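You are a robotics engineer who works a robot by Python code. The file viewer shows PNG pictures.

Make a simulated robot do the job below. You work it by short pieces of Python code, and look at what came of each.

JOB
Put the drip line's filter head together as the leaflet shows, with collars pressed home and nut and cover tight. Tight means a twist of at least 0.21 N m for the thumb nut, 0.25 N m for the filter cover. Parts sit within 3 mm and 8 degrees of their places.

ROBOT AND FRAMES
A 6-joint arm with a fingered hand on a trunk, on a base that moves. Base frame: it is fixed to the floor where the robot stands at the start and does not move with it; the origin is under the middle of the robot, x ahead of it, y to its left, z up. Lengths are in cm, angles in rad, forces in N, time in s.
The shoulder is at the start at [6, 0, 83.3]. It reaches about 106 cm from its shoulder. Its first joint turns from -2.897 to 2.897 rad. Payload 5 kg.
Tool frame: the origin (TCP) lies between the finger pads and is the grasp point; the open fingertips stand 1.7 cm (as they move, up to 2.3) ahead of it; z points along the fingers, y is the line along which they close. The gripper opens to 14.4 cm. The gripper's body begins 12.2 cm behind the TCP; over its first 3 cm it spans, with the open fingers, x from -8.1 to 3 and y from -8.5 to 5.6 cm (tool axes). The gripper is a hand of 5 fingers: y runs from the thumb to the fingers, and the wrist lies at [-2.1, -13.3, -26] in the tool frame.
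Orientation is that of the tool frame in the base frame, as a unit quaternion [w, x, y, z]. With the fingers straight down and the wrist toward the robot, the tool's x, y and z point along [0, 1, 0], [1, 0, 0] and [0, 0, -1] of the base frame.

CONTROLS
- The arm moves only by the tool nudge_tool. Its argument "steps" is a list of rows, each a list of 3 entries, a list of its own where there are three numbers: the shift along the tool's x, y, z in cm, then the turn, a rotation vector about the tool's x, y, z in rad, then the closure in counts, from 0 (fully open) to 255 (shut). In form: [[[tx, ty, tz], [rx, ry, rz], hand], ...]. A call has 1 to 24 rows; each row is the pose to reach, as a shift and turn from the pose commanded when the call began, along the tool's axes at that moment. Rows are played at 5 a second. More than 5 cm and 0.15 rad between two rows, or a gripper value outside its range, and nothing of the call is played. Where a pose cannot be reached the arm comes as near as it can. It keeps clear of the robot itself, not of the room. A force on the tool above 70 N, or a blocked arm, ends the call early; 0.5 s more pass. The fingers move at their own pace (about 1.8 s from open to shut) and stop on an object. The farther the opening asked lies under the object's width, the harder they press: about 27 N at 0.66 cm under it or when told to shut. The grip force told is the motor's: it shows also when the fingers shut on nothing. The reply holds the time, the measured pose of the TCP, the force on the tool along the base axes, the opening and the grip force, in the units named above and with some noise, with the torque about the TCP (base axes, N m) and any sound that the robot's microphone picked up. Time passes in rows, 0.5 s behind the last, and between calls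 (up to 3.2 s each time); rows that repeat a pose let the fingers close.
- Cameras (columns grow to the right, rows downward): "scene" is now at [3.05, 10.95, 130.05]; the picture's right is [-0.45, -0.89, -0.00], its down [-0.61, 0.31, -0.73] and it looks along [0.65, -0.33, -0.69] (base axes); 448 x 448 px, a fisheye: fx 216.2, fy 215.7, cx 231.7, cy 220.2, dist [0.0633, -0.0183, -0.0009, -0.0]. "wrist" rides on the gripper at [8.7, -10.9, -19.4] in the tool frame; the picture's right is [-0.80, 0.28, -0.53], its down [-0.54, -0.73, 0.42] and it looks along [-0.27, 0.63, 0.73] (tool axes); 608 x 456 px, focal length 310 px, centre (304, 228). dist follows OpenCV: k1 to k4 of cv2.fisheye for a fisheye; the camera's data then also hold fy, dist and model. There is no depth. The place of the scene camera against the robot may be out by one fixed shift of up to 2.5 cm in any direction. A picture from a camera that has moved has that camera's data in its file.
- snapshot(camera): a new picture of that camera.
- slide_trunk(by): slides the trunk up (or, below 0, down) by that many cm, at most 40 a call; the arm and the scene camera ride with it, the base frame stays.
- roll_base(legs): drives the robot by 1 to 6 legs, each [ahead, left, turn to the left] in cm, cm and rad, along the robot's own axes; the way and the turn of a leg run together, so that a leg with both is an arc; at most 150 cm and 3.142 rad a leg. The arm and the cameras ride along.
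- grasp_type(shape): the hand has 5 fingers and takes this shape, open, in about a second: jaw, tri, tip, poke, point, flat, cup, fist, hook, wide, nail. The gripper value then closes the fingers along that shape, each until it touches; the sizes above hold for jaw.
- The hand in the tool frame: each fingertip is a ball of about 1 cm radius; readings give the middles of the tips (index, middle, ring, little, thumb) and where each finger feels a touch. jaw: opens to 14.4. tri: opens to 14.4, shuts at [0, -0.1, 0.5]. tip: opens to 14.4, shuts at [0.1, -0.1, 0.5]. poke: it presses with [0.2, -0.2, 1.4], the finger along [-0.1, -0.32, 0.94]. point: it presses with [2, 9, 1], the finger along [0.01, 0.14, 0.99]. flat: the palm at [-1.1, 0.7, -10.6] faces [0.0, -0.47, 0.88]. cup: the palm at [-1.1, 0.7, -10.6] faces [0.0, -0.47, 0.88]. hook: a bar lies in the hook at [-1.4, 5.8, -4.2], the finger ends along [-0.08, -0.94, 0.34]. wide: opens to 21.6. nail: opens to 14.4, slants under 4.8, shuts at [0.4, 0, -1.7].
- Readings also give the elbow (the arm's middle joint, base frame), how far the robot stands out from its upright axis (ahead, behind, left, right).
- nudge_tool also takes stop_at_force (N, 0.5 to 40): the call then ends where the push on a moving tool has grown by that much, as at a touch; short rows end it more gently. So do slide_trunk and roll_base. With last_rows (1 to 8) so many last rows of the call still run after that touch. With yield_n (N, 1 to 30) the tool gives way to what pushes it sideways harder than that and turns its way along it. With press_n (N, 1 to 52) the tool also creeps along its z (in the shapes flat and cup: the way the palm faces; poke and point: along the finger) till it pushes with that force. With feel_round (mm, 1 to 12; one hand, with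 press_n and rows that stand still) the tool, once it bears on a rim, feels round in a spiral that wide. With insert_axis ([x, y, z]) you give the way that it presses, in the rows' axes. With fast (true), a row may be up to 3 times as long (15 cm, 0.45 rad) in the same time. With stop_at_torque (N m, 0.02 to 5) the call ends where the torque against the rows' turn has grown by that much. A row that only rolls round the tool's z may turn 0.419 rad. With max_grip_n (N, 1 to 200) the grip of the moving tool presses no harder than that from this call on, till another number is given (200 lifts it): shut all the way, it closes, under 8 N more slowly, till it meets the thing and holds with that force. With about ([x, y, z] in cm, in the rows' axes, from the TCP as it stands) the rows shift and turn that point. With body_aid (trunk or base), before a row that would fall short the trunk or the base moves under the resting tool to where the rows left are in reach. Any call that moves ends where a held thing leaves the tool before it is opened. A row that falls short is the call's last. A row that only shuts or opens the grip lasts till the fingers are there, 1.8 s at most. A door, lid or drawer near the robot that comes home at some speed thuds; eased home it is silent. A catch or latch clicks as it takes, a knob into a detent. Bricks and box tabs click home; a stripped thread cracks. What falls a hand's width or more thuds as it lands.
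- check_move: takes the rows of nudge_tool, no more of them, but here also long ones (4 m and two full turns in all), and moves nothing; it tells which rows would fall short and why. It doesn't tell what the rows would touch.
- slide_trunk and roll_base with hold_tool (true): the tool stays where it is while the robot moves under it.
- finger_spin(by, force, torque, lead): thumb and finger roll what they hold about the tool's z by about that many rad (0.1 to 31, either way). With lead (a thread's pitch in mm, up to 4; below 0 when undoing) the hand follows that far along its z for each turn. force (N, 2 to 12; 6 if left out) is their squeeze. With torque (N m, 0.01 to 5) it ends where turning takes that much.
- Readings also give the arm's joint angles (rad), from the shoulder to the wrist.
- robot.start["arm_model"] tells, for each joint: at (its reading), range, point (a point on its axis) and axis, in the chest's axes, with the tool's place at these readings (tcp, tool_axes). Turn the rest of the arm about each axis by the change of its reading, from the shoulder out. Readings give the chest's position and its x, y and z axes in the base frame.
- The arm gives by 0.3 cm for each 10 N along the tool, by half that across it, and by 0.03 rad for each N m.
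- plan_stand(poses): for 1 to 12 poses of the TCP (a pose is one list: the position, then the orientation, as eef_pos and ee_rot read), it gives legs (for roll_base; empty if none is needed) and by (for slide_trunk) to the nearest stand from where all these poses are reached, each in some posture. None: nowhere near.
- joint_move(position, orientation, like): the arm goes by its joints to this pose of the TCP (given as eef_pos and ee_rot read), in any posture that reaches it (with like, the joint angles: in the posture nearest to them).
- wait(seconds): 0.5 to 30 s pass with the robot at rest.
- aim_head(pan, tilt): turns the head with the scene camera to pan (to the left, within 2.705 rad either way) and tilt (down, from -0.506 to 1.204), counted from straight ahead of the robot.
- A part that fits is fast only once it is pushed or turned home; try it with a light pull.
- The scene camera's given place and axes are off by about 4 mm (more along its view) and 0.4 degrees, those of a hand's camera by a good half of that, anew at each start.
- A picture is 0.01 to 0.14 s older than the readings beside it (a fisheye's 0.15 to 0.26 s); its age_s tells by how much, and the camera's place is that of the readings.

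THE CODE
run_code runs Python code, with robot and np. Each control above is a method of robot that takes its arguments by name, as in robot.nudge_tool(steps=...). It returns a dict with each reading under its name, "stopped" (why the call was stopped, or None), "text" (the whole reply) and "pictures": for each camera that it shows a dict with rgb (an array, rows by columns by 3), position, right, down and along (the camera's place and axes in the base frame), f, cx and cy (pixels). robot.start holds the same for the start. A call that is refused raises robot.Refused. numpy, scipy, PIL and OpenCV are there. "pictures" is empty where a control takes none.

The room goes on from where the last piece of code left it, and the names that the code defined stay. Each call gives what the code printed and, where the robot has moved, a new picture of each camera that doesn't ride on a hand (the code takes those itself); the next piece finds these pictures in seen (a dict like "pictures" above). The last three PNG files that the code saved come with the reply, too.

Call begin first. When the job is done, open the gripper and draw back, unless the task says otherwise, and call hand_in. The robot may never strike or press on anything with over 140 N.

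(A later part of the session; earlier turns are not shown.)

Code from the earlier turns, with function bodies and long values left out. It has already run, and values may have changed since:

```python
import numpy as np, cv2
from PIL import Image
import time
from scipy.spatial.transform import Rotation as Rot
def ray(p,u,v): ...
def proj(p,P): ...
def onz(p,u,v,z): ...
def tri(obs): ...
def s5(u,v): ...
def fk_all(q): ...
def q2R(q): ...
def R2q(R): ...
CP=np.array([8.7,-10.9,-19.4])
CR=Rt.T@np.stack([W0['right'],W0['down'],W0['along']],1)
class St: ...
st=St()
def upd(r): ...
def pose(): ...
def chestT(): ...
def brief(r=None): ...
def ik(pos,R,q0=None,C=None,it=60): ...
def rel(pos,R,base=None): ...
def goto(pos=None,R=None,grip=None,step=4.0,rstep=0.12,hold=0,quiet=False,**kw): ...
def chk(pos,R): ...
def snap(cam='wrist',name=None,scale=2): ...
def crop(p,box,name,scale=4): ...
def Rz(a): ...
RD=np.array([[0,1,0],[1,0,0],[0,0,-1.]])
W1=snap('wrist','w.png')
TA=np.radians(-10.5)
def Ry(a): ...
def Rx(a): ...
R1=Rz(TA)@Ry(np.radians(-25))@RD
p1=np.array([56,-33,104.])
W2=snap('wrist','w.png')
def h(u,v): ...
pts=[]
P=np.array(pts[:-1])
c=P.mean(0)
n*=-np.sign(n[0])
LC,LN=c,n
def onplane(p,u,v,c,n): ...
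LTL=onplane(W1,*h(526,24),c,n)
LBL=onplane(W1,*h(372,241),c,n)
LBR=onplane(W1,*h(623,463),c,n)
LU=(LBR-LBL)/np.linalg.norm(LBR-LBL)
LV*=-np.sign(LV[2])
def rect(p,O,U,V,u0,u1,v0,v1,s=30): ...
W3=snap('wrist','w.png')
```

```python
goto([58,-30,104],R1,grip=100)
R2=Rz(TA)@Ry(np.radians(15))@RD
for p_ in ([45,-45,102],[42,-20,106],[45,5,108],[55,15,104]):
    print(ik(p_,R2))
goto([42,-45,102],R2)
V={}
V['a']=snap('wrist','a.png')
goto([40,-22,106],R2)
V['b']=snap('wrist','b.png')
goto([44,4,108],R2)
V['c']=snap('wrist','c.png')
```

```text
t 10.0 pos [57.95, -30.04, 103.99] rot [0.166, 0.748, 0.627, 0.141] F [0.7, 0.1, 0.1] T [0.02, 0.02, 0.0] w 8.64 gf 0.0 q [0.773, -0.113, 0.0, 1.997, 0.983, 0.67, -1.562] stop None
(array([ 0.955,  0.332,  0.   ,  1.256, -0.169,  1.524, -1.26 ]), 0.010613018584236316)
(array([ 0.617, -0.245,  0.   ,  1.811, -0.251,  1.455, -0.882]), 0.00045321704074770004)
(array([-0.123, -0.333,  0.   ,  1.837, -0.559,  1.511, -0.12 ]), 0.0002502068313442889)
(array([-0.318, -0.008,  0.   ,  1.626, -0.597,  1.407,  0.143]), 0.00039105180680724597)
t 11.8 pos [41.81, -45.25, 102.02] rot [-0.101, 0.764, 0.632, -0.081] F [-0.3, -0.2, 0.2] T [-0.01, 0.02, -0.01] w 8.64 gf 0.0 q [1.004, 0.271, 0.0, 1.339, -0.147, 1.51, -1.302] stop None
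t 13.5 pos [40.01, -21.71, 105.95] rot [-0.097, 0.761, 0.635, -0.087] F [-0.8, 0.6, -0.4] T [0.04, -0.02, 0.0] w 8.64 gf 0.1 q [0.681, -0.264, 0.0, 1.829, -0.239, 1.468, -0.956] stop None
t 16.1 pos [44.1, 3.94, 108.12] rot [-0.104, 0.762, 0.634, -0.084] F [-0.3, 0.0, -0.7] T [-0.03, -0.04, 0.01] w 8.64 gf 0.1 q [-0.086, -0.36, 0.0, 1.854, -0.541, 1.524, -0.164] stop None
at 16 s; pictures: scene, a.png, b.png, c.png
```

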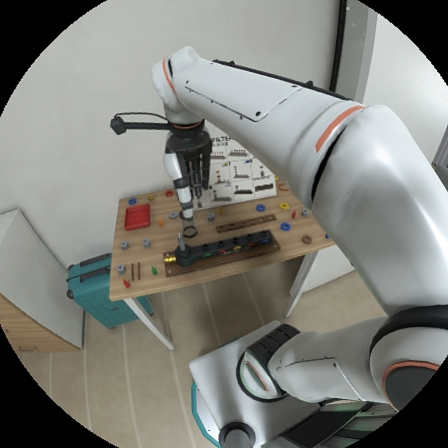

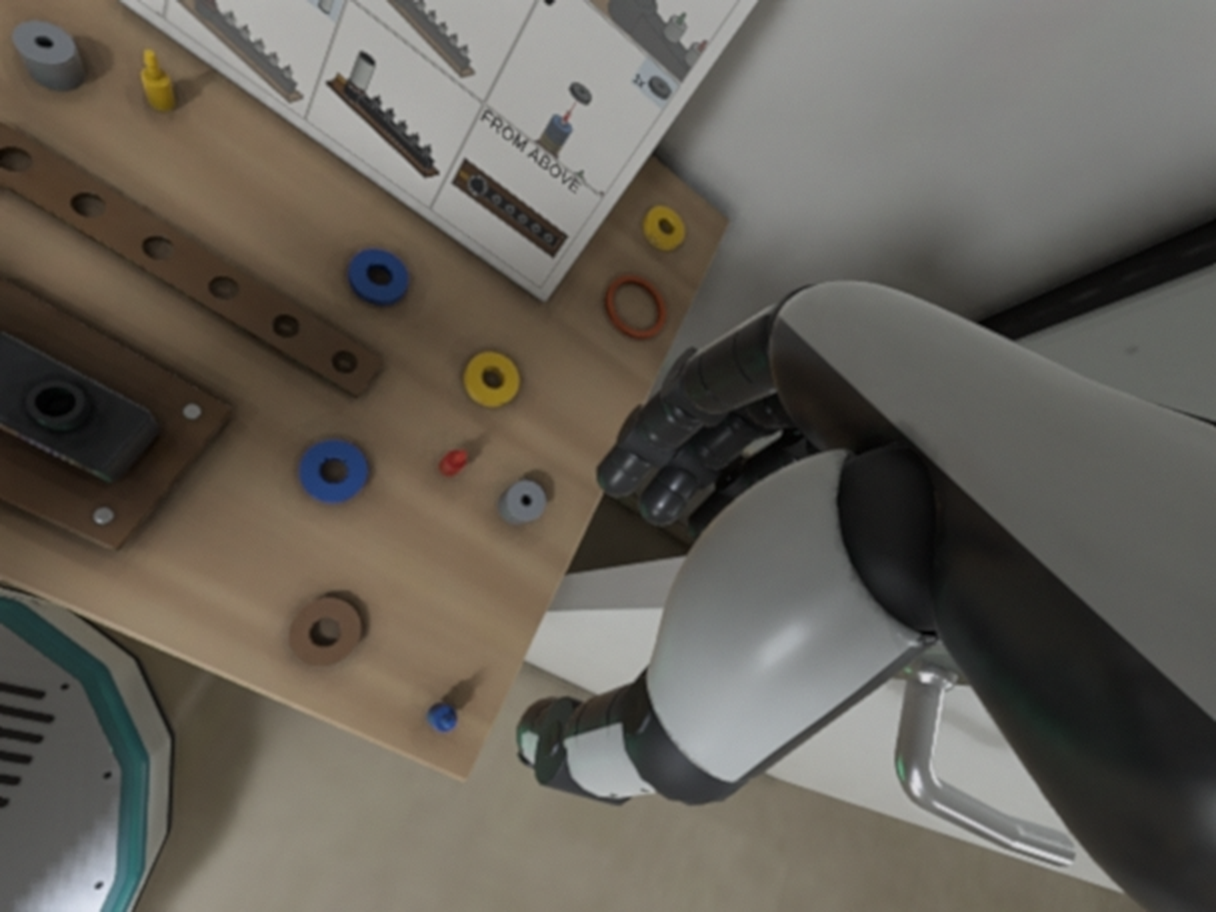

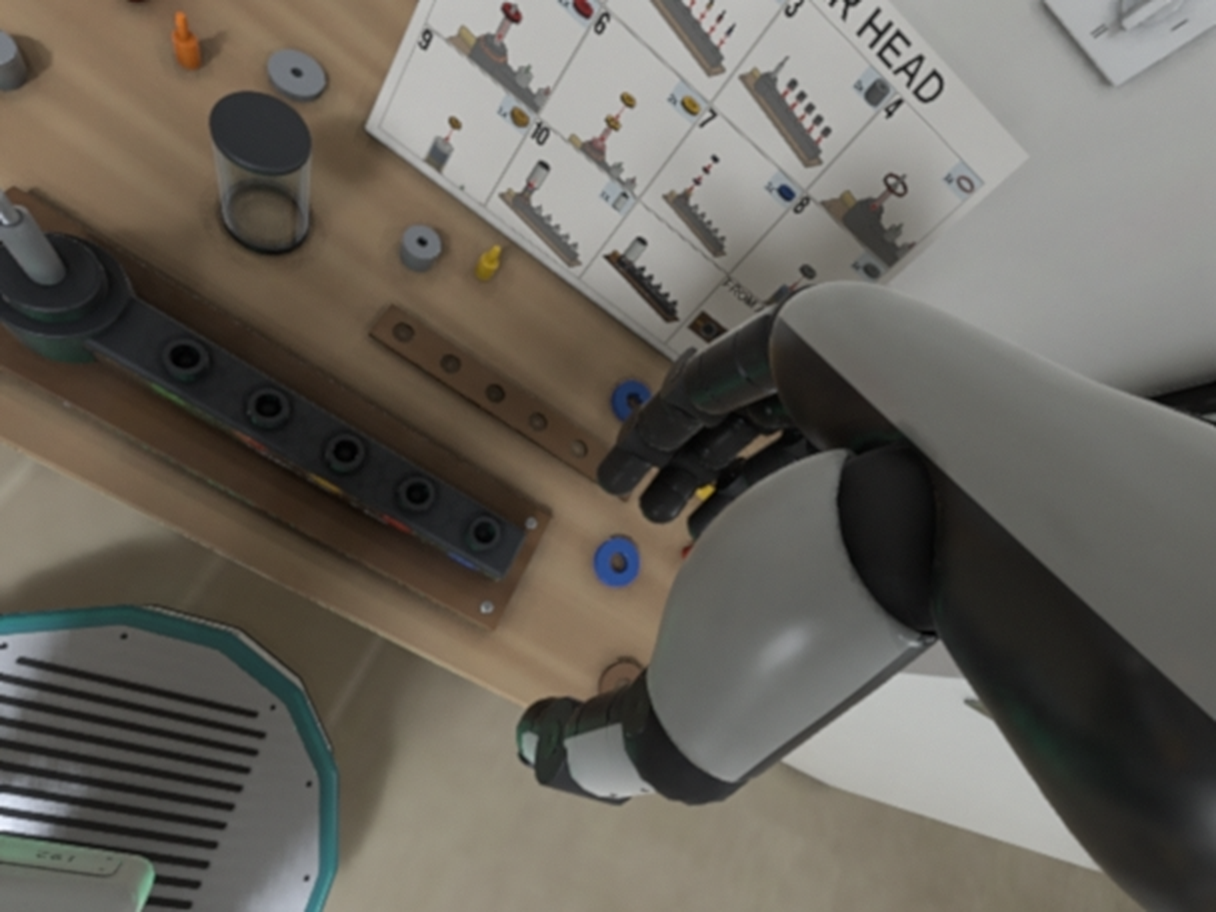

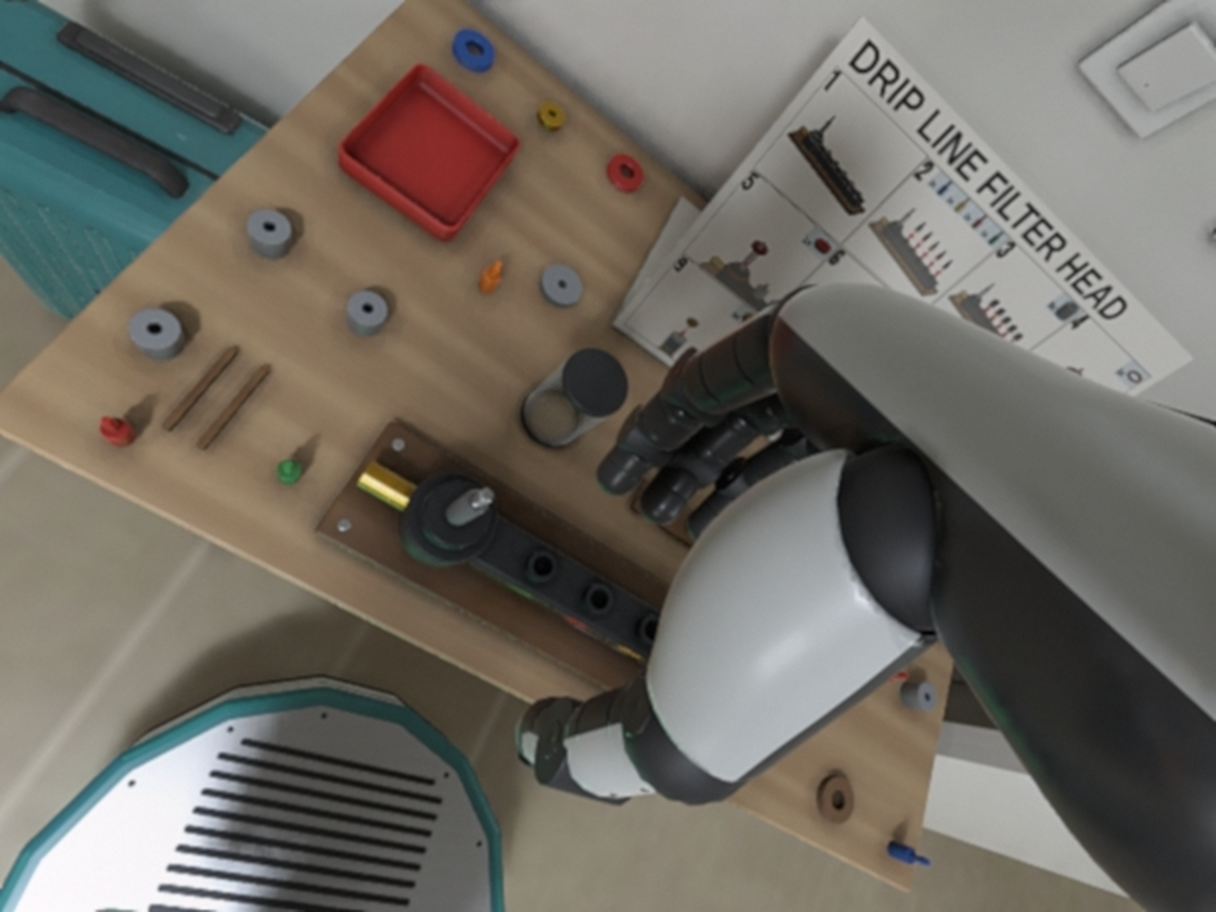

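```python
goto([48,14,104],Rz(TA)@RD,quiet=True)
ims=[]
TIPS={}
for sh in ['tri','tip','nail']:
    r=upd(robot.grasp_type(shape=sh));print(sh,r['gripper_width'],r['fingertips'])
    row=[]
    for g in [140,170,190,210,230,255]:
        st.grip=g
        r=upd(robot.nudge_tool(steps=[[[0,0,0],[0,0,0],g]]*2));print(g,r['gripper_width'],r['grasp_force'],r['fingertips'])
        TIPS[sh,g]=r['fingertips']
        if g in(170,210,255): row.append(snap()['rgb'][150:420,200:470])
    ims.append(np.hstack(row))
Image.fromarray(np.vstack(ims)).resize((1215,1215)).save('a.png')
print(r['text'])
```

```text
tri 13.82 [[1.25, 8.02, 0.53], [-1.3, 8.23, 0.63], [-3.61, -0.9, -7.32], [-5.18, -1.31, -8.2], [-0.04, -8.25, 0.3]]
140 6.47 0.0 [[1.28, 4.18, 0.56], [-1.29, 4.31, 0.48], [-3.48, -1.01, -7.8], [-5.11, -1.08, -8.83], [-0.02, -4.23, 0.33]]
170 4.55 0.1 [[1.16, 3.4, 0.56], [-1.27, 3.38, 0.55], [-3.52, -0.95, -7.85], [-5.11, -1.08, -8.83], [-0.01, -3.52, 0.51]]
190 3.55 0.1 [[1.19, 2.77, 0.58], [-1.27, 2.93, 0.64], [-3.52, -0.95, -7.85], [-5.2, -1.16, -8.83], [-0.01, -2.99, 0.4]]
210 2.66 0.1 [[1.22, 2.16, 0.48], [-1.21, 2.16, 0.57], [-3.52, -0.95, -7.85], [-5.25, -1.16, -8.88], [-0.02, -2.29, 0.42]]
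230 1.53 0.2 [[1.19, 1.69, 0.49], [-1.28, 1.71, 0.66], [-3.52, -0.95, -7.85], [-5.04, -1.17, -8.84], [-0.02, -1.81, 0.41]]
255 0.01 27.0 [[1.14, 0.5, 0.53], [-0.96, 0.41, 0.54], [-3.49, -1.05, -8.43], [-5.1, -1.03, -9.34], [0.06, -0.64, 0.33]]
tip 13.1 [[0.28, 7.82, 0.43], [-1.29, -0.67, -6.38], [-3.62, -0.99, -8.33], [-5.23, -1.06, -9.28], [-0.09, -7.82, 0.42]]
140 6.42 0.1 [[0.03, 4.31, 0.65], [-1.22, -0.47, -6.65], [-3.52, -0.95, -7.74], [-5.19, -1.19, -8.69], [0.07, -4.43, 0.39]]
170 4.7 0.0 [[-0.01, 3.38, 0.57], [-1.22, -0.47, -6.65], [-3.52, -0.95, -7.74], [-5.11, -1.18, -8.81], [-0.05, -3.46, 0.42]]
190 3.52 0.0 [[-0.06, 2.72, 0.48], [-1.22, -0.47, -6.65], [-3.41, -1.0, -7.86], [-5.22, -1.04, -8.73], [-0.01, -2.91, 0.41]]
210 2.62 0.0 [[0.12, 2.35, 0.49], [-1.2, -0.6, -6.67], [-3.51, -1.04, -7.75], [-5.12, -1.19, -8.78], [0.03, -2.38, 0.4]]
230 1.18 0.0 [[0.11, 1.56, 0.62], [-1.17, -0.49, -6.66], [-3.52, -0.91, -7.87], [-5.21, -1.22, -8.78], [0.01, -1.49, 0.43]]
255 0.01 26.6 [[0.32, 0.74, 0.6], [-1.24, -0.49, -7.53], [-3.49, -0.99, -8.62], [-5.06, -0.99, -9.34], [-0.04, -0.7, 0.36]]
nail 13.59 [[0.02, 7.55, 0.53], [-1.15, -0.48, -6.77], [-3.44, -1.01, -7.99], [-5.14, -1.1, -9.24], [0.02, -7.42, 0.51]]
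140 6.75 11.9 [[0.13, 2.64, -0.43], [-1.17, -0.6, -7.29], [-3.67, -0.98, -8.39], [-5.06, -1.1, -9.31], [0.08, -2.89, 0.2]]
170 4.53 0.1 [[0.16, 3.39, -1.64], [-1.23, -0.6, -6.71], [-3.49, -1.01, -7.77], [-5.1, -1.22, -8.8], [0.22, -3.54, -1.85]]
190 3.67 0.1 [[0.35, 2.97, -1.57], [-1.33, -0.53, -6.69], [-3.49, -1.01, -7.77], [-5.23, -1.22, -8.63], [0.32, -2.99, -1.76]]
210 2.43 0.1 [[0.37, 2.26, -1.56], [-1.24, -0.5, -6.76], [-3.49, -1.01, -7.77], [-5.23, -1.22, -8.63], [0.32, -2.34, -1.8]]
230 1.41 0.2 [[0.38, 1.81, -1.57], [-1.24, -0.5, -6.76], [-3.49, -1.01, -7.77], [-5.15, -1.12, -8.78], [0.39, -1.81, -1.82]]
255 0.0 26.9 [[0.97, 0.68, -1.68], [-1.27, -0.65, -7.2], [-3.52, -1.03, -8.16], [-5.1, -1.08, -9.13], [0.24, -0.74, -1.92]]
time: 45.1
eef_pos: [48.03, 13.98, 104.12]
ee_rot: [-0.001, 0.77, 0.638, 0.002]
ft_force: [-0.7, -0.4, -0.1]
mean force: [-0.32, -0.32, 0.02]
ft_torque: [0.0, 0.0, -0.02]
gripper_width: 0.0
grasp_force: 26.9
shape: nail
fingertips: [[0.97, 0.68, -1.68], [-1.27, -0.65, -7.2], [-3.52, -1.03, -8.16], [-5.1, -1.08, -9.13], [0.24, -0.74, -1.92]]
joint angles: [-0.468, -0.38, 0.0, 2.032, -0.77, 1.166, 0.49]
elbow: [-2.44, -4.14, 129.94]
joints allow a turn about the tool's z of: [1.92, -2.443]
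trunk travel left (down, up): [-36.2, 22.8]
robot x, y, heading: [0.0, 0.08, 0.001]
stands out: [55.0, 31.9, 31.9, 31.9]
chest position: [0.03, -0.04, 95.16]
chest axes: [[1.0, 0.0, -0.0002], [0.0, 1.0, -0.0006], [0.0002, 0.0006, 1.0]]
head pan, tilt: [-0.471, 0.756]
at 45 s; pictures: scene, a.png
```

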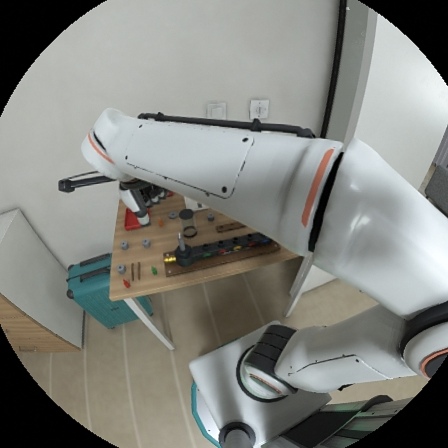

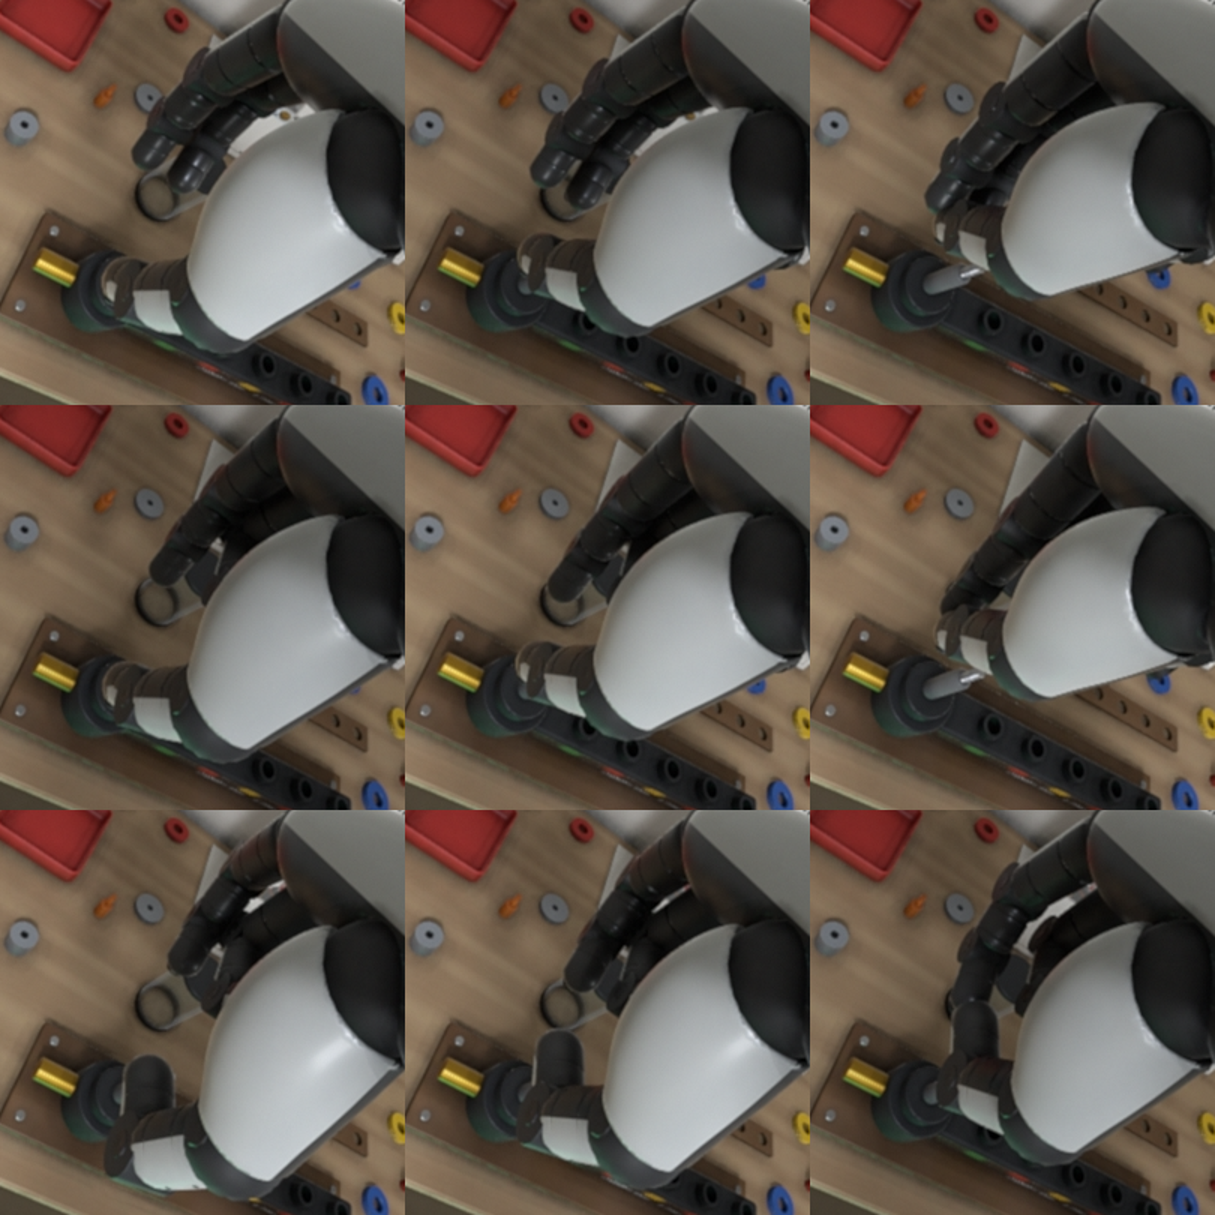

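```python
st.grip=0
upd(robot.grasp_type(shape='tri'));st.grip=0
for i in range(4):
    r=upd(robot.wait(seconds=0.5));p=snap()
    print(r['eef_pos'],r['ee_rot'],p['position'],p['along'],p['right'])
r=robot.snapshot(camera='wrist');print(r.keys())
views=[]
for pos,yaw,pitch,roll in [([50,-5,106],0,0,0),([52,-15,106],35,0,0),([55,-25,105],65,5,0),([50,-35,104],35,-10,0),([48,-30,104],0,-15,10),([50,-12,106],-35,0,0),([52,0,107],-60,0,0),([50,-20,104],-20,15,-10)]:
    R=Rz(TA+np.radians(yaw))@Ry(np.radians(pitch))@Rx(np.radians(roll))@RD
    print(ik(pos,R))
```

```text
[48.03, 13.97, 104.12] [-0.001, 0.77, 0.638, 0.002] [ 38.85  24.62 123.59] [ 0.568 -0.376 -0.732] [ 0.131 -0.837  0.531]
[48.03, 13.97, 104.12] [-0.001, 0.77, 0.638, 0.003] [ 38.85  24.62 123.59] [ 0.568 -0.376 -0.732] [ 0.131 -0.837  0.531]
[48.03, 13.97, 104.12] [-0.001, 0.77, 0.638, 0.003] [ 38.85  24.62 123.59] [ 0.568 -0.376 -0.732] [ 0.131 -0.837  0.531]
[48.03, 13.97, 104.12] [-0.001, 0.77, 0.638, 0.003] [ 38.85  24.62 123.59] [ 0.568 -0.376 -0.732] [ 0.131 -0.837  0.531]
dict_keys(['stopped', 'text', 'taken', 'pictures'])
(array([ 0.152, -0.404,  0.   ,  2.002, -0.305,  1.05 , -0.242]), 0.0018687362326672257)
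(array([ 0.575, -0.106,  0.   ,  1.742,  0.18 ,  1.403, -1.536]), 6.23915014556189e-05)
(array([ 0.672,  0.345,  0.   ,  1.201, -0.092,  1.981, -2.253]), 0.0008853240929761824)
(array([ 0.994,  0.222,  0.   ,  1.481,  0.338,  1.641, -2.059]), 0.00021656369472430637)
(array([ 0.99 , -0.149,  0.   ,  1.956,  0.635,  1.127, -1.494]), 0.0002746714266248885)
(array([ 0.12 , -0.332,  0.   ,  1.946, -0.787,  1.225,  0.469]), 0.00023709790381264937)
(array([-0.292, -0.108,  0.   ,  1.719, -1.22 ,  1.825,  0.982]), 0.0015458903574443455)
(array([ 0.355, -0.072,  0.   ,  1.694, -0.613,  1.378, -0.241]), 0.00044575959095182805)
at 48 s; pictures: scene
```

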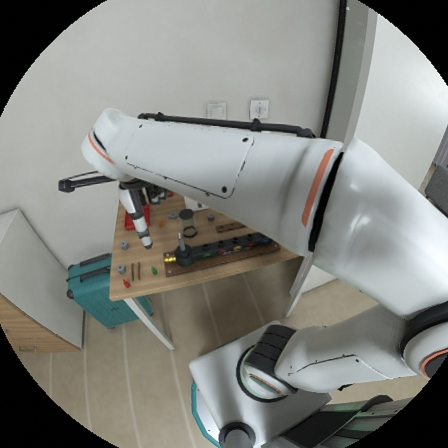

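```python
def view():
    upd(robot.wait(seconds=0.6));p=snap();p['tp'],p['tR']=pose();p['q']=st.r['joint angles'];return p
st.grip=120
for pos,yaw,pitch,roll in [([50,8,106],0,0,0),([50,-5,106],0,0,0),([52,-15,106],35,0,0),([55,-25,105],65,5,0),([50,-35,104],35,-10,0),([48,-30,104],0,-15,10),([50,-20,104],-20,15,-10),([50,-12,106],-35,0,0),([52,0,107],-60,0,0),([50,-8,105],-15,20,10),([48,-18,100],10,10,0)]:
    R=Rz(TA+np.radians(yaw))@Ry(np.radians(pitch))@Rx(np.radians(roll))@RD
    r=goto(pos,R,quiet=True)
    if r['stopped']: break
    views.append(view());print(np.array(st.r['eef_pos'])-pos,Rot.from_matrix(pose()[1]@R.T).as_rotvec())
ims=[v['rgb'] for v in views]+[views[0]['rgb']*0]
Image.fromarray(np.vstack([np.hstack(ims[i*3:i*3+3]) for i in range(4)])).save('a.png')
```

```text
[-0.25  0.13 -0.05] [-0.004 -0.001 -0.007]
[ 0.39 -0.07 -0.12] [0.    0.    0.006]
[-0.2   0.12  0.13] [ 0.002 -0.004 -0.   ]
[ 0.11 -0.1  -0.16] [-0.002  0.002 -0.003]
[0.09 0.04 0.11] [0.001 0.006 0.009]
[0.02 0.   0.05] [ 0.002 -0.005 -0.003]
[-0.06 -0.07 -0.21] [ 0.002  0.004 -0.   ]
[ 0.07 -0.01  0.17] [-0.001 -0.003  0.001]
[-0.1   0.11 -0.08] [-0.     0.002 -0.003]
[ 0.19 -0.25  0.15] [-0.003 -0.004  0.002]
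[-0.04  0.15 -0.05] [-0.001  0.004 -0.007]
at 77 s; pictures: scene, a.png
```

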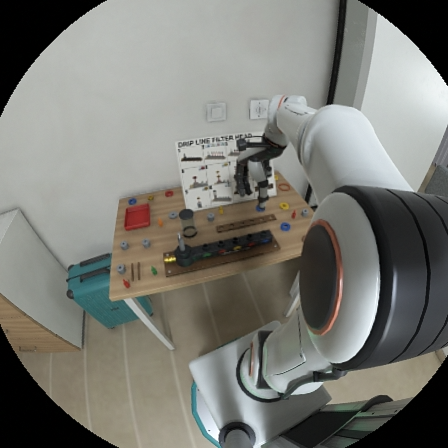

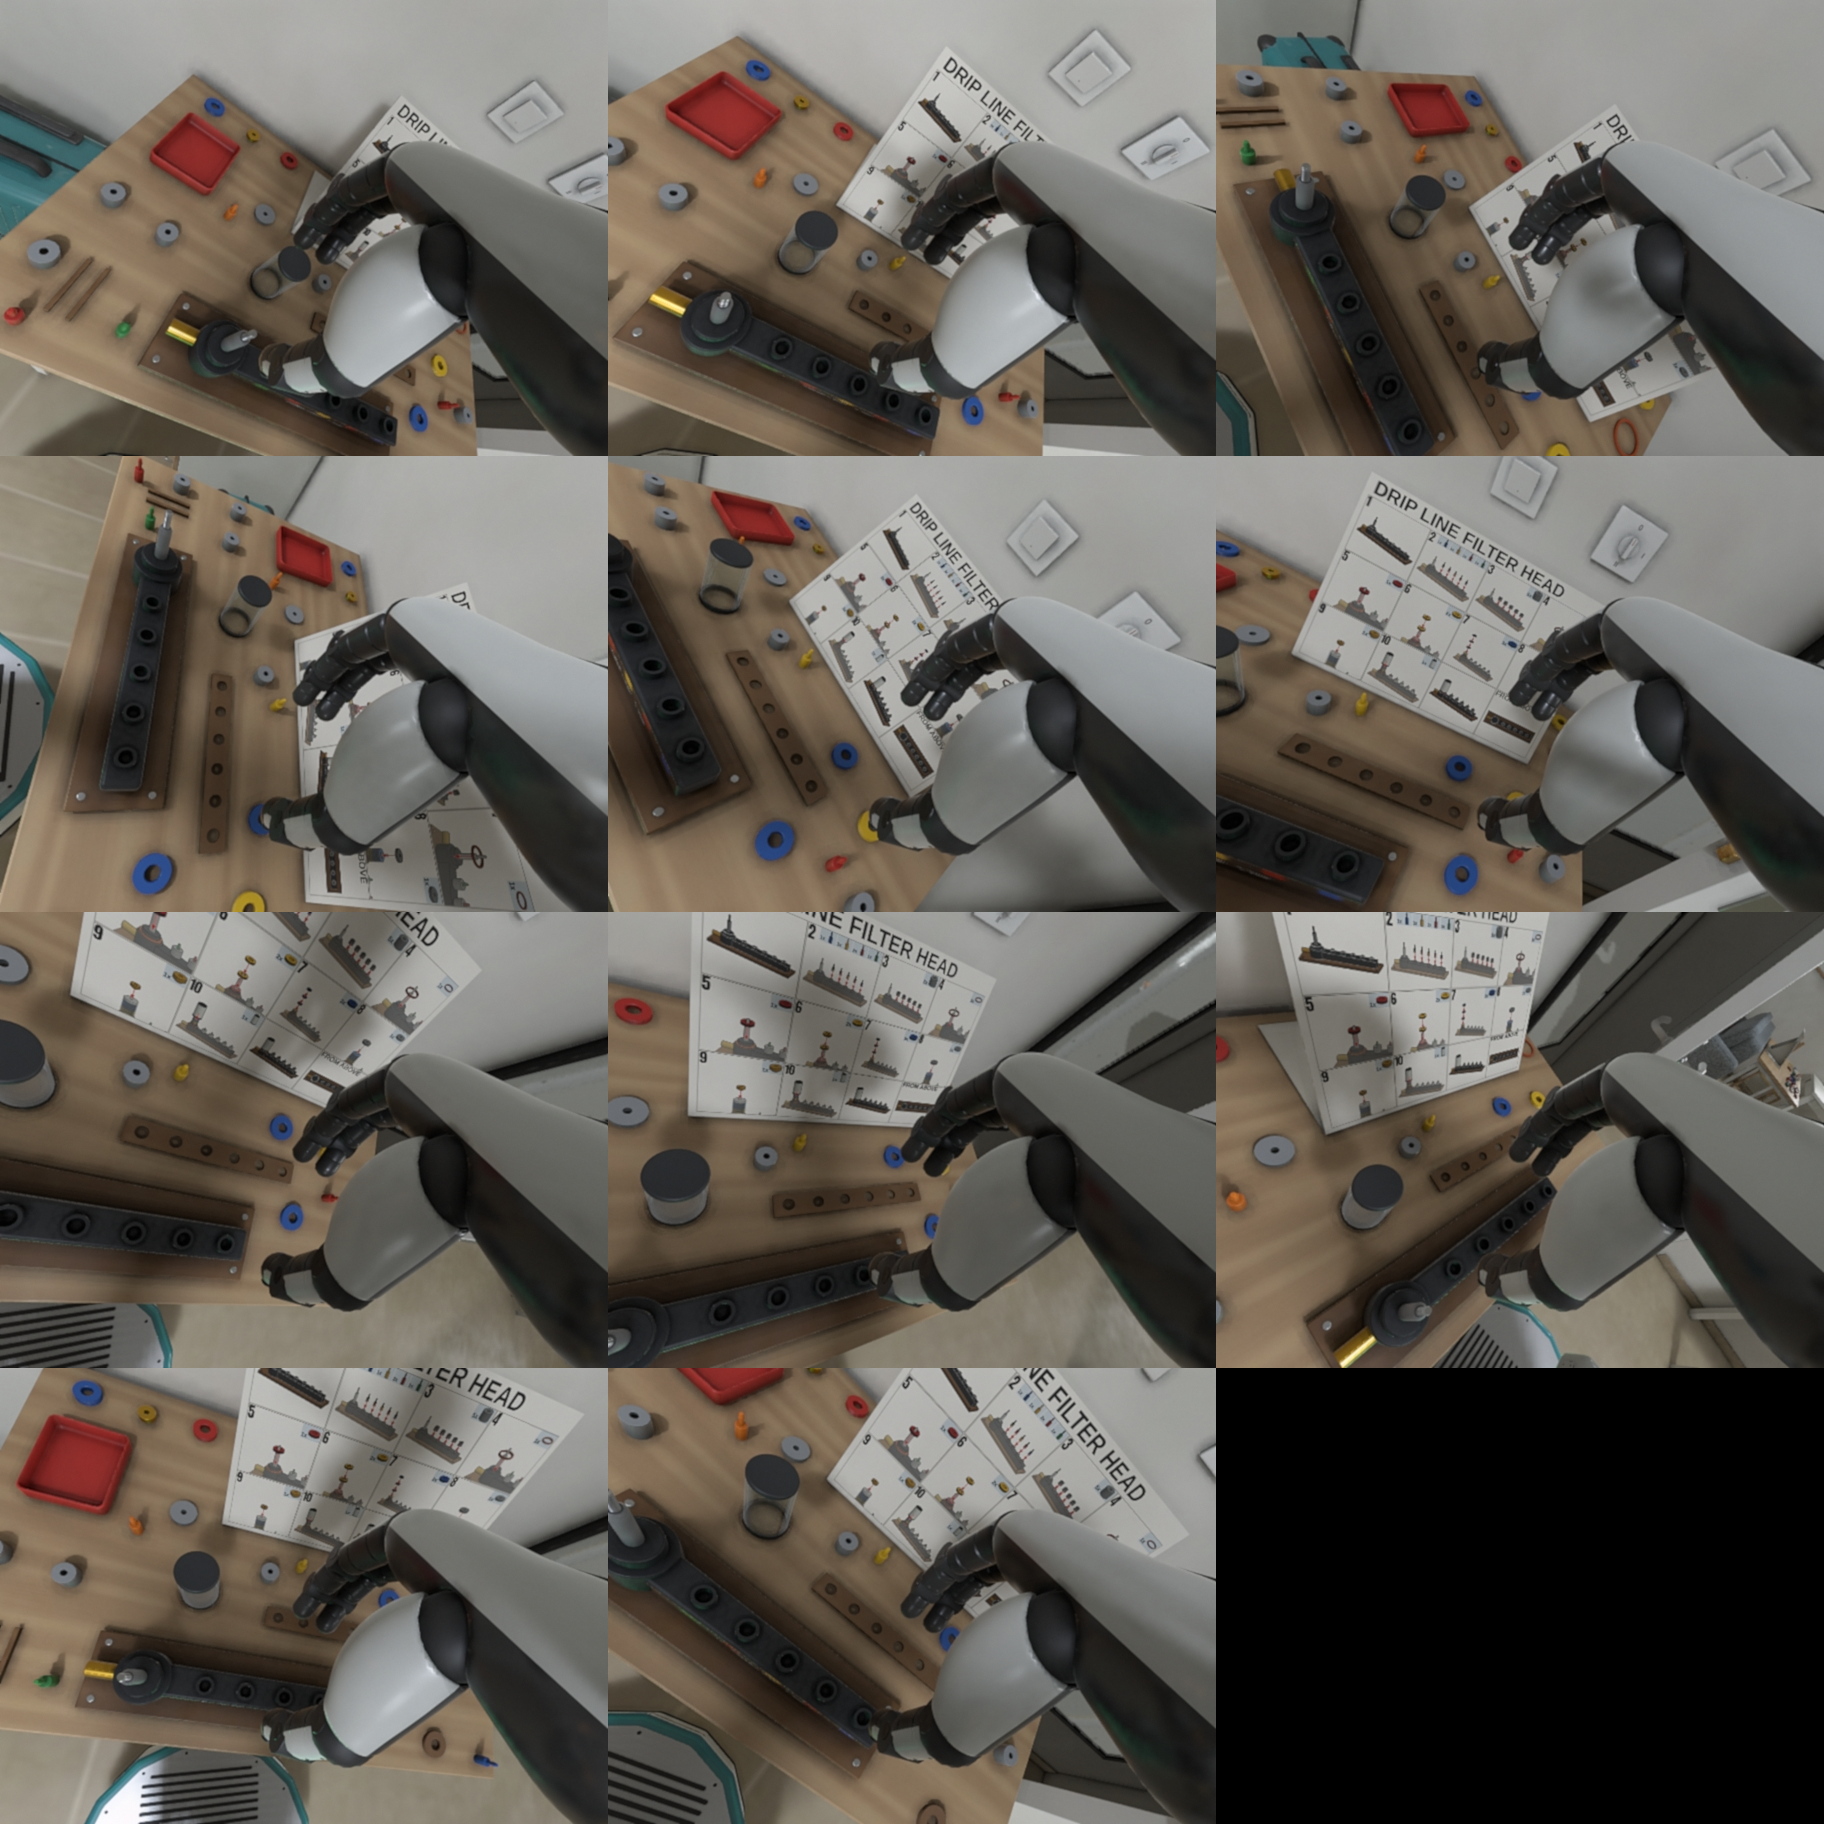

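```python
HM=np.zeros((456,608),np.uint8)
cv2.fillPoly(HM,[np.array([[288,240],[300,205],[335,168],[395,135],[450,140],[608,205],[608,456],[525,456],[462,330],[375,405],[300,402],[252,375],[255,340],[320,330],[335,270],[300,262]])],1)
n=np.array([-0.9,0.185,0.39]);n/=np.linalg.norm(n)
obs=[(views[5],1372-1216,472-456),(views[1],946-608,46),(views[4],917-608,494-456)]
LTL,e=tri(obs);print(LTL,e)
LBL,e=tri([(views[5],1293-1216,654-456),(views[1],837-608,205),(views[4],790-608,602-456),(views[7],688-608,1115-912),(views[8],1326-1216,1133-912)]);print(LBL,e)
LTR,e=tri([(views[6],482,970-912),(views[7],996-608,979-912),(views[9],584,1414-1368),(views[10],1189-608,1533-1368)]);print(LTR,e)
LU=(LTR-LTL)/np.linalg.norm(LTR-LTL);LN=np.cross(LBL-LTL,LU);LN/=np.linalg.norm(LN);LV=np.cross(LU,LN);print(LU,LV,LN)
SC=14
def rectm(p,O,U,V,u0,u1,v0,v1,s):
    uu,vv=np.meshgrid(np.arange(u0,u1,1/s),np.arange(v0,v1,1/s))
    P=O+uu[...,None]*U+vv[...,None]*V
    m=proj(p,P.reshape(-1,3)).reshape(uu.shape+(2,)).astype(np.float32)
    return cv2.remap(p['rgb'],m[...,0],m[...,1],cv2.INTER_CUBIC), cv2.remap(1-HM,m[...,0],m[...,1],cv2.INTER_NEAREST)
RS=[rectm(v,LTL,LU,LV,-2,44,-2,32,SC) for v in views]
G=[cv2.GaussianBlur(cv2.cvtColor(a,cv2.COLOR_RGB2GRAY).astype(np.float32),(0,0),1.2) for a,b in RS]
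tracks=[];used=[]
for ref in [5,7,10,8]:
    m=cv2.erode(RS[ref][1],np.ones((41,41),np.uint8));m[:2*SC+10]=0;m[:,:2*SC+12]=0;m[-4*SC:]=0;m[:,-4*SC:]=0
    for x,y in cv2.goodFeaturesToTrack(G[ref],120,0.03,18,mask=m)[:,0].astype(int):
        if any(np.hypot(x-a,y-b)<16 for a,b in used): continue
        used.append((x,y));w=14;s=12
        T=G[ref][y-w:y+w+1,x-w:x+w+1];tr={}
        for j in range(len(views)):
            if RS[j][1][y-w-4:y+w+5,x-w-4:x+w+5].min()==0: continue
            res=cv2.matchTemplate(G[j][y-w-s:y+w+s+1,x-w-s:x+w+s+1],T,cv2.TM_CCOEFF_NORMED)
            _,mx,_,(a,b)=cv2.minMaxLoc(res)
            if mx<0.88 or not(0<a<2*s and 0<b<2*s): continue
            da=0.5*(res[b,a-1]-res[b,a+1])/(res[b,a-1]-2*res[b,a]+res[b,a+1]);db=0.5*(res[b-1,a]-res[b+1,a])/(res[b-1,a]-2*res[b,a]+res[b+1,a])
            P=LTL+((x+a-s+da)/SC-2)*LU+((y+b-s+db)/SC-2)*LV
            tr[j]=proj(views[j],P)
        if len(tr)>=3: tracks.append(tr)
print(len(tracks),[sum(j in t for t in tracks) for j in range(len(views))])
E=[]
for t in tracks:
    X,e=tri([(views[j],*uv) for j,uv in t.items()]);E+=[np.linalg.norm(proj(views[j],X)-uv) for j,uv in t.items()]
print(np.mean(E))
for v in views[:5]:
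    print(v['tR'].T@(v['position']-v['tp']),Rot.from_matrix(CR.T@v['tR'].T@np.stack([v['right'],v['down'],v['along']],1)).as_rotvec())
```

```text
[ 88.093  -4.738 106.67 ] [0.15135020767692461, 0.039275455278965345, 0.11625419888253888]
[73.333 -2.255 80.6  ] [0.21020339442294883, 0.19129848851897785, 0.1408275865402846, 0.36214966195648984, 0.09563990967089213]
[ 80.256 -44.936 106.927] [0.16108069410392334, 0.12785232389242163, 0.15416079115238132, 0.050200896961866685]
[-0.191 -0.981  0.006] [-0.49   0.09  -0.867] [-0.851  0.169  0.498]
152 [6, 37, 8, 10, 94, 140, 82, 131, 115, 91, 81]
1.0854121170561466
[  8.798 -10.631 -19.455] [-0.001 -0.001 -0.003]
[  8.644 -10.74  -19.51 ] [-0.001  0.    -0.   ]
[  8.449 -10.695 -19.474] [-0.002 -0.001 -0.003]
[  8.546 -10.923 -19.571] [ 0.    -0.003 -0.003]
[  8.664 -10.818 -19.521] [-0.001  0.001 -0.001]
at 77 s; pictures: none, as the robot has not moved
```

```python
from scipy.optimize import least_squares
from scipy.sparse import lil_matrix
def camR(p): 
    u,_,vt=np.linalg.svd(np.stack([p['right'],p['down'],p['along']],1));return u@vt
u_,_,vt_=np.linalg.svd(CR);CR=u_@vt_
# screws and blobs
def blob(p,P,rad,fn):
    u,v=proj(p,P);d=(np.array(P)-p['position'])@p['along']
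    if d<5: return None
    w=int(rad*p['f']/d*1.5)+3
    u0,v0=int(u),int(v)
    if u0-w<0 or v0-w<0 or u0+w>=608 or v0+w>=456 or HM[v0-w:v0+w+1,u0-w:u0+w+1].any(): return None
    I=p['rgb'][v0-w:v0+w+1,u0-w:u0+w+1].astype(float);m=fn(I)
    if m.sum()<3: return None
    yy,xx=np.mgrid[v0-w:v0+w+1,u0-w:u0+w+1]
    return np.array([(m*xx).sum(),(m*yy).sum()])/m.sum()
def f_screw(I):
    b=I[...,2];t=(np.median(b)+b.max())/2
    return np.clip(b-t,0,None)*(b.max()-np.median(b)>35)
scr=[tri([(V['c'],*h(344,525)),(views[1],636-608,332),(views[2],1250-1216,192)])[0],tri([(V['c'],*h(398,444)),(views[1],687-608,276)])[0],tri([(V['a'],*h(103,516)),(V['b'],*h(487,607)),(views[3],80,796-456)])[0],tri([(V['a'],*h(192,411)),(V['b'],*h(531,523)),(views[3],152,795-456)])[0]]
print(scr)
tr2=[]
for P in scr:
    t={j:blob(v,P,0.5,f_screw) for j,v in enumerate(views)};t={j:a for j,a in t.items() if a is not None};tr2.append(t);print(list(t))
def BA(src,tracks,wts,sp=None,fitf=False):
    nv=len(views)
    if src=='cam': Rs=[camR(v) for v in views];ps=[v['position'] for v in views]
    else: Rs=[v['tR']@CR for v in views];ps=[v['tp']+v['tR']@CP for v in views]
    Rs=np.array(Rs);ps=np.array(ps)
    X0=np.array([tri([(views[j],*uv) for j,uv in t.items()])[0] for t in tracks])
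    ti=np.array([i for i,t in enumerate(tracks) for j in t]);vi=np.array([j for t in tracks for j in t]);uv=np.array([a for t in tracks for a in t.values()]);ww=np.array(wts)[ti]
    def res(x):
        dR=Rot.from_rotvec(x[:3]).as_matrix();D=x[10:10+6*nv].reshape(nv,6);X=x[10+6*nv:].reshape(-1,3)
        R=Rs@dR@Rot.from_rotvec(D[:,:3]).as_matrix();p=ps+Rs@x[3:6]+D[:,3:]
        c=np.einsum('nij,ni->nj',R[vi],X[ti]-p[vi]);xy=c[:,:2]/c[:,2:]
        xy=xy*(1+x[9]*(xy**2).sum(1,keepdims=True))
        e=(xy*(309.6+x[6])+[304+x[7],228+x[8]]-uv)*ww[:,None]
        s=sp or (1e-5,1e-4)
        return np.r_[e.ravel(),(D[:,:3]/s[0]*0.2).ravel(),(D[:,3:]/s[1]*0.2).ravel(),x[6:9]*(0.1 if fitf else 100),x[9]*(1 if fitf else 1e4)]
    x0=np.r_[np.zeros(10+6*nv),X0.ravel()]
    o=least_squares(res,x0,loss='soft_l1',f_scale=0.4,x_scale='jac',max_nfev=25)
    e=res(o.x)[:2*len(ti)].reshape(-1,2)/ww[:,None]
    print(src,sp,'rms',np.sqrt((e**2).mean()),'med',np.median(np.linalg.norm(e,axis=1)),'screw',np.sqrt((e[ww>1]**2).mean()),np.round(o.x[:10],4).tolist())
    return o.x
t0=time.time()
TR=tracks[::2]+tr2;WT=[1]*len(tracks[::2])+[2]*4
xa=BA('cam',TR,WT);xb=BA('eef',TR,WT);xc=BA('cam',TR,WT,fitf=True);print(time.time()-t0)
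```

```text
[array([47.016, 12.949, 81.327]), array([54.344, 11.718, 80.491]), array([ 40.375, -24.346,  81.698]), array([ 47.458, -25.545,  81.638])]
[0, 1, 2, 3, 9]
[0, 1, 2, 3, 4, 8, 9, 10]
[3, 4, 6, 10]
[0, 2, 3, 4, 5, 6]
cam None rms 0.8693330840263189 med 0.32316487869234506 screw 1.9676201851510635 [-0.0017, -0.0041, 0.0077, 0.0485, 0.0989, -0.3403, 0.0, -0.0001, -0.0001, 0.0]
eef None rms 0.85786176160191 med 0.3912072281605379 screw 2.0535854755460248 [-0.0041, -0.0016, 0.0007, 0.0272, -0.1379, -0.355, 0.0001, -0.0002, -0.0002, -0.0]
cam None rms 0.8660159803026481 med 0.3196271166549314 screw 1.9648190057135542 [0.0007, -0.0051, 0.0072, -0.0287, 0.0681, -0.4488, 0.8062, -0.7035, -1.0573, 0.0025]
4.4274985790252686
at 77 s; pictures: none, as the robot has not moved
```

```python
def BA(src,tracks,wts,sp=None,fitf=False,vs=None):
    vs=vs or views
    nv=len(vs)
    if src=='cam': Rs=[camR(v) for v in vs];ps=[v['position'] for v in vs]
    else: Rs=[v['tR']@CR for v in vs];ps=[v['tp']+v['tR']@CP for v in vs]
    Rs=np.array(Rs);ps=np.array(ps)
    X0=np.array([tri([(vs[j],*uv) for j,uv in t.items()])[0] for t in tracks])
    ti=np.array([i for i,t in enumerate(tracks) for j in t]);vi=np.array([j for t in tracks for j in t]);uv=np.array([a for t in tracks for a in t.values()]);ww=np.array(wts)[ti]
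    s=sp or (1e-5,1e-4)
    def res(x):
        dR=Rot.from_rotvec(x[:3]).as_matrix();D=x[10:10+6*nv].reshape(nv,6);X=x[10+6*nv:].reshape(-1,3)
        R=Rs@dR@Rot.from_rotvec(D[:,:3]).as_matrix();p=ps+Rs@x[3:6]+D[:,3:]
        c=np.einsum('nij,ni->nj',R[vi],X[ti]-p[vi]);xy=c[:,:2]/c[:,2:]
        xy=xy*(1+x[9]*(xy**2).sum(1,keepdims=True))
        e=(xy*(309.6+x[6])+[304+x[7],228+x[8]]-uv)*ww[:,None]
        return np.r_[e.ravel(),(D[:,:3]/s[0]*0.2).ravel(),(D[:,3:]/s[1]*0.2).ravel(),x[6:9]*(0.1 if fitf else 100),x[9]*(1 if fitf else 1e4)]
    x0=np.r_[np.zeros(10+6*nv),X0.ravel()]
    o=least_squares(res,x0,loss='soft_l1',f_scale=0.4,x_scale='jac',max_nfev=40)
    e=res(o.x)[:2*len(ti)].reshape(-1,2)/ww[:,None]
    print(src,sp,'cost',round(o.cost,2),'rms',np.sqrt((e**2).mean()).round(3),'med',np.median(np.linalg.norm(e,axis=1)).round(3),np.round(o.x[:10],4).tolist())
    return o.x,e,ti,vi
TR=[dict(t) for t in tracks+tr2];WT=[1]*len(tracks)+[2]*4
x,e,ti,vi=BA('cam',TR,WT,sp=(0.003,0.1))
for a,i,j in zip(e,ti,vi):
    if np.linalg.norm(a)>0.8: del TR[i][j]
k=[i for i,t in enumerate(TR) if len(t)>=3];TR=[TR[i] for i in k];WT=[WT[i] for i in k];print([list(t) for t in TR[-4:]])
for src in('cam','eef'):
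    BA(src,TR,WT)
    x,e,ti,vi=BA(src,TR,WT,sp=(0.003,0.1));D=x[10:76].reshape(-1,6);print(D*[1000,1000,1000,10,10,10]);print(x[-12:].reshape(4,3))
x,e,ti,vi=BA('cam',TR,WT,sp=(0.003,0.1),fitf=True)
```

```text
cam (0.003, 0.1) cost 60.7 rms 0.642 med 0.079 [-0.003, 0.0008, 0.0098, -0.2379, 0.047, -0.719, 0.0, -0.0001, -0.0001, -0.0]
[[0, 1, 2, 3, 9], [0, 1, 2, 3, 8, 9, 10], [3, 4, 6, 10], [2, 3, 4, 5, 6]]
cam None cost 88.89 rms 0.287 med 0.23 [-0.0018, -0.0027, 0.0084, -0.0131, 0.1271, -0.3851, -0.0, 0.0, -0.0001, 0.0]
cam (0.003, 0.1) cost 6.59 rms 0.079 med 0.067 [-0.0017, 0.0016, 0.0042, -0.2893, 0.0475, -0.3568, 0.0, -0.0001, -0.0001, -0.0]
[[ 0.478  1.511 -0.191 -0.191  0.299 -0.087]
 [-0.373 -0.974 -0.175 -0.528  1.053 -0.361]
 [ 2.708 -1.397 -0.944 -0.44  -0.685  0.048]
 [ 2.083  2.149 -1.483  0.105 -0.575 -1.465]
 [-1.701 -0.227 -0.686  0.307  0.44   0.465]
 [ 1.113 -0.804 -1.396 -0.15   0.212  0.015]
 [ 0.501 -1.828 -0.136 -0.757 -0.353  1.251]
 [ 0.135  0.942  1.821  0.136 -1.113  0.875]
 [ 1.096  0.491 -0.613 -0.159  0.115 -1.305]
 [-2.538 -0.771  2.565  0.361 -0.32   0.163]
 [-4.081  0.961  1.465  1.595  0.943  0.177]]
[[ 46.541  13.452  81.061]
 [ 53.756  12.163  81.279]
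 [ 39.952 -24.04   81.182]
 [ 47.257 -25.366  81.489]]
eef None cost 86.72 rms 0.349 med 0.3 [-0.005, 0.0003, 0.0029, 0.0152, -0.193, -0.3986, 0.0002, -0.0003, -0.0004, -0.0]
eef (0.003, 0.1) cost 6.52 rms 0.079 med 0.068 [0.0005, -0.0014, 0.0003, -0.2348, 0.2659, -0.2777, 0.0, -0.0001, -0.0001, -0.0]
[[ 1.342  0.381 -1.738  0.196  0.384 -0.303]
 [-0.703  0.088  0.677 -0.541  0.478 -0.003]
 [ 1.611 -1.357 -2.079  0.665 -1.627 -0.041]
 [ 3.51  -0.303 -2.944 -0.464 -0.784 -0.73 ]
 [-1.945  0.324  0.925  0.178  0.801  0.906]
 [-0.918  0.193  0.353 -0.2   -0.649 -0.272]
 [ 1.02  -1.229  1.583  0.208  0.078  1.841]
 [-0.789  1.17   1.059 -0.449 -0.062  0.072]
 [-0.77  -0.112  0.643 -0.277 -0.796 -0.189]
 [-1.229  0.76   0.78   0.267  0.567 -0.743]
 [-0.699  0.055  0.351  0.42   1.503 -0.069]]
[[ 46.237  13.366  80.939]
 [ 53.452  12.113  81.153]
 [ 39.827 -24.121  81.026]
 [ 47.13  -25.41   81.321]]
cam (0.003, 0.1) cost 5.79 rms 0.075 med 0.061 [0.0004, 0.0022, 0.0044, -0.3792, -0.0807, -0.3989, 0.583, -0.418, -1.3464, 0.0013]
at 77 s; pictures: none, as the robot has not moved
```

```python
def meas(): return np.array(st.r['eef_pos'],float), q2R(st.r['ee_rot'])
st.cmd=meas()
def pose(): return st.cmd[0].copy(),st.cmd[1].copy()
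def play(rows,**kw):
    p0,R0=st.cmd
    r=upd(robot.nudge_tool(steps=rows,**kw))
    st.grip=rows[-1][2]
    if r['stopped'] or any(k in kw for k in('press_n','yield_n','feel_round')): st.cmd=meas();st.chain=st.chain+1
    else: st.cmd=(p0+R0@np.array(rows[-1][0]),R0@Rot.from_rotvec(rows[-1][1]).as_matrix())
    return r
st.chain=0
def goto(pos=None,R=None,grip=None,step=4.0,rstep=0.12,hold=0,quiet=False,**kw):
    p0,R0=pose()
    pos=p0 if pos is None else np.array(pos,float); R=R0 if R is None else R
    if grip is not None: st.grip=int(grip)
    for _ in range(8):
        t,w=rel(pos,R)
        n=max(1,int(np.ceil(max(np.linalg.norm(t)/step,np.linalg.norm(w)/rstep)-1e-6)))
        m=min(n,24-hold)
        rows=[[(t*(i+1)/n).tolist(),(w*(i+1)/n).tolist(),st.grip] for i in range(m)]
        if m==n: rows+=[rows[-1]]*hold
        r=play(rows,**kw)
        if r['stopped'] or m==n: break
    if not quiet or r['stopped']: brief(r)
    return r
def view(w=0.6):
    upd(robot.wait(seconds=w));p=snap();p['tp'],p['tR']=meas();p['cp'],p['cR']=pose();p['q']=st.r['joint angles'];p['chain']=st.chain;p['C']=chestT();return p
def RT(yaw=0,pitch=0,roll=0): return Rz(TA+np.radians(yaw))@Ry(np.radians(pitch))@Rx(np.radians(roll))@RD
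plan=[([46,-20,96],0,0,0),([44,-22,98],45,0,0),([46,-14,100],90,0,0),([50,-5,103],100,0,0),([52,0,104],50,0,0),([50,-4,104],0,0,0),([48,-8,104],-45,0,0),([45,-8,104],-90,0,0),([46,-18,100],-75,0,0),([45,-20,98],-35,10,0),([42,-14,102],0,25,0),([44,-14,102],20,-15,0),([44,-14,102],0,0,-20),([44,-14,102],0,0,20)]
q=None
for pos,a,b,c in plan:
    q,e=ik(pos,RT(a,b,c),q);print(q,round(e,2))
```

```text
[ 0.638 -0.321  0.     2.181  0.186  0.849 -0.907] 0.0
[ 0.837 -0.069  0.     1.898  0.223  1.531 -2.074] 0.01
[ 0.606  0.094  0.     1.668 -0.1    2.042 -2.709] 0.02
[ 0.379  0.125  0.     1.558 -0.114  2.097 -2.653] 0.0
[ 0.266 -0.189  0.     1.869  0.205  1.324 -1.493] 0.01
[ 0.119 -0.41   0.     2.054 -0.316  0.995 -0.18 ] 0.0
[-0.055 -0.351  0.     2.009 -0.986  1.394  0.773] 0.0
[-0.139 -0.153  0.     1.835 -1.304  2.057  1.204] 0.0
[ 0.131 -0.218  0.     1.994 -1.106  1.523  1.083] 0.0
[ 0.454 -0.28   0.     2.05  -0.484  1.091  0.124] 0.0
[ 0.431 -0.2    0.     1.851 -0.395  1.532 -0.706] 0.01
[ 0.794 -0.512  0.     2.28   0.588  1.139 -1.647] 0.01
[ 0.181 -0.534  0.     2.21  -0.639  0.966 -0.204] 0.0
[ 0.772 -0.369  0.     2.128  0.349  1.255 -1.067] 0.0
at 77 s; pictures: none, as the robot has not moved
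```

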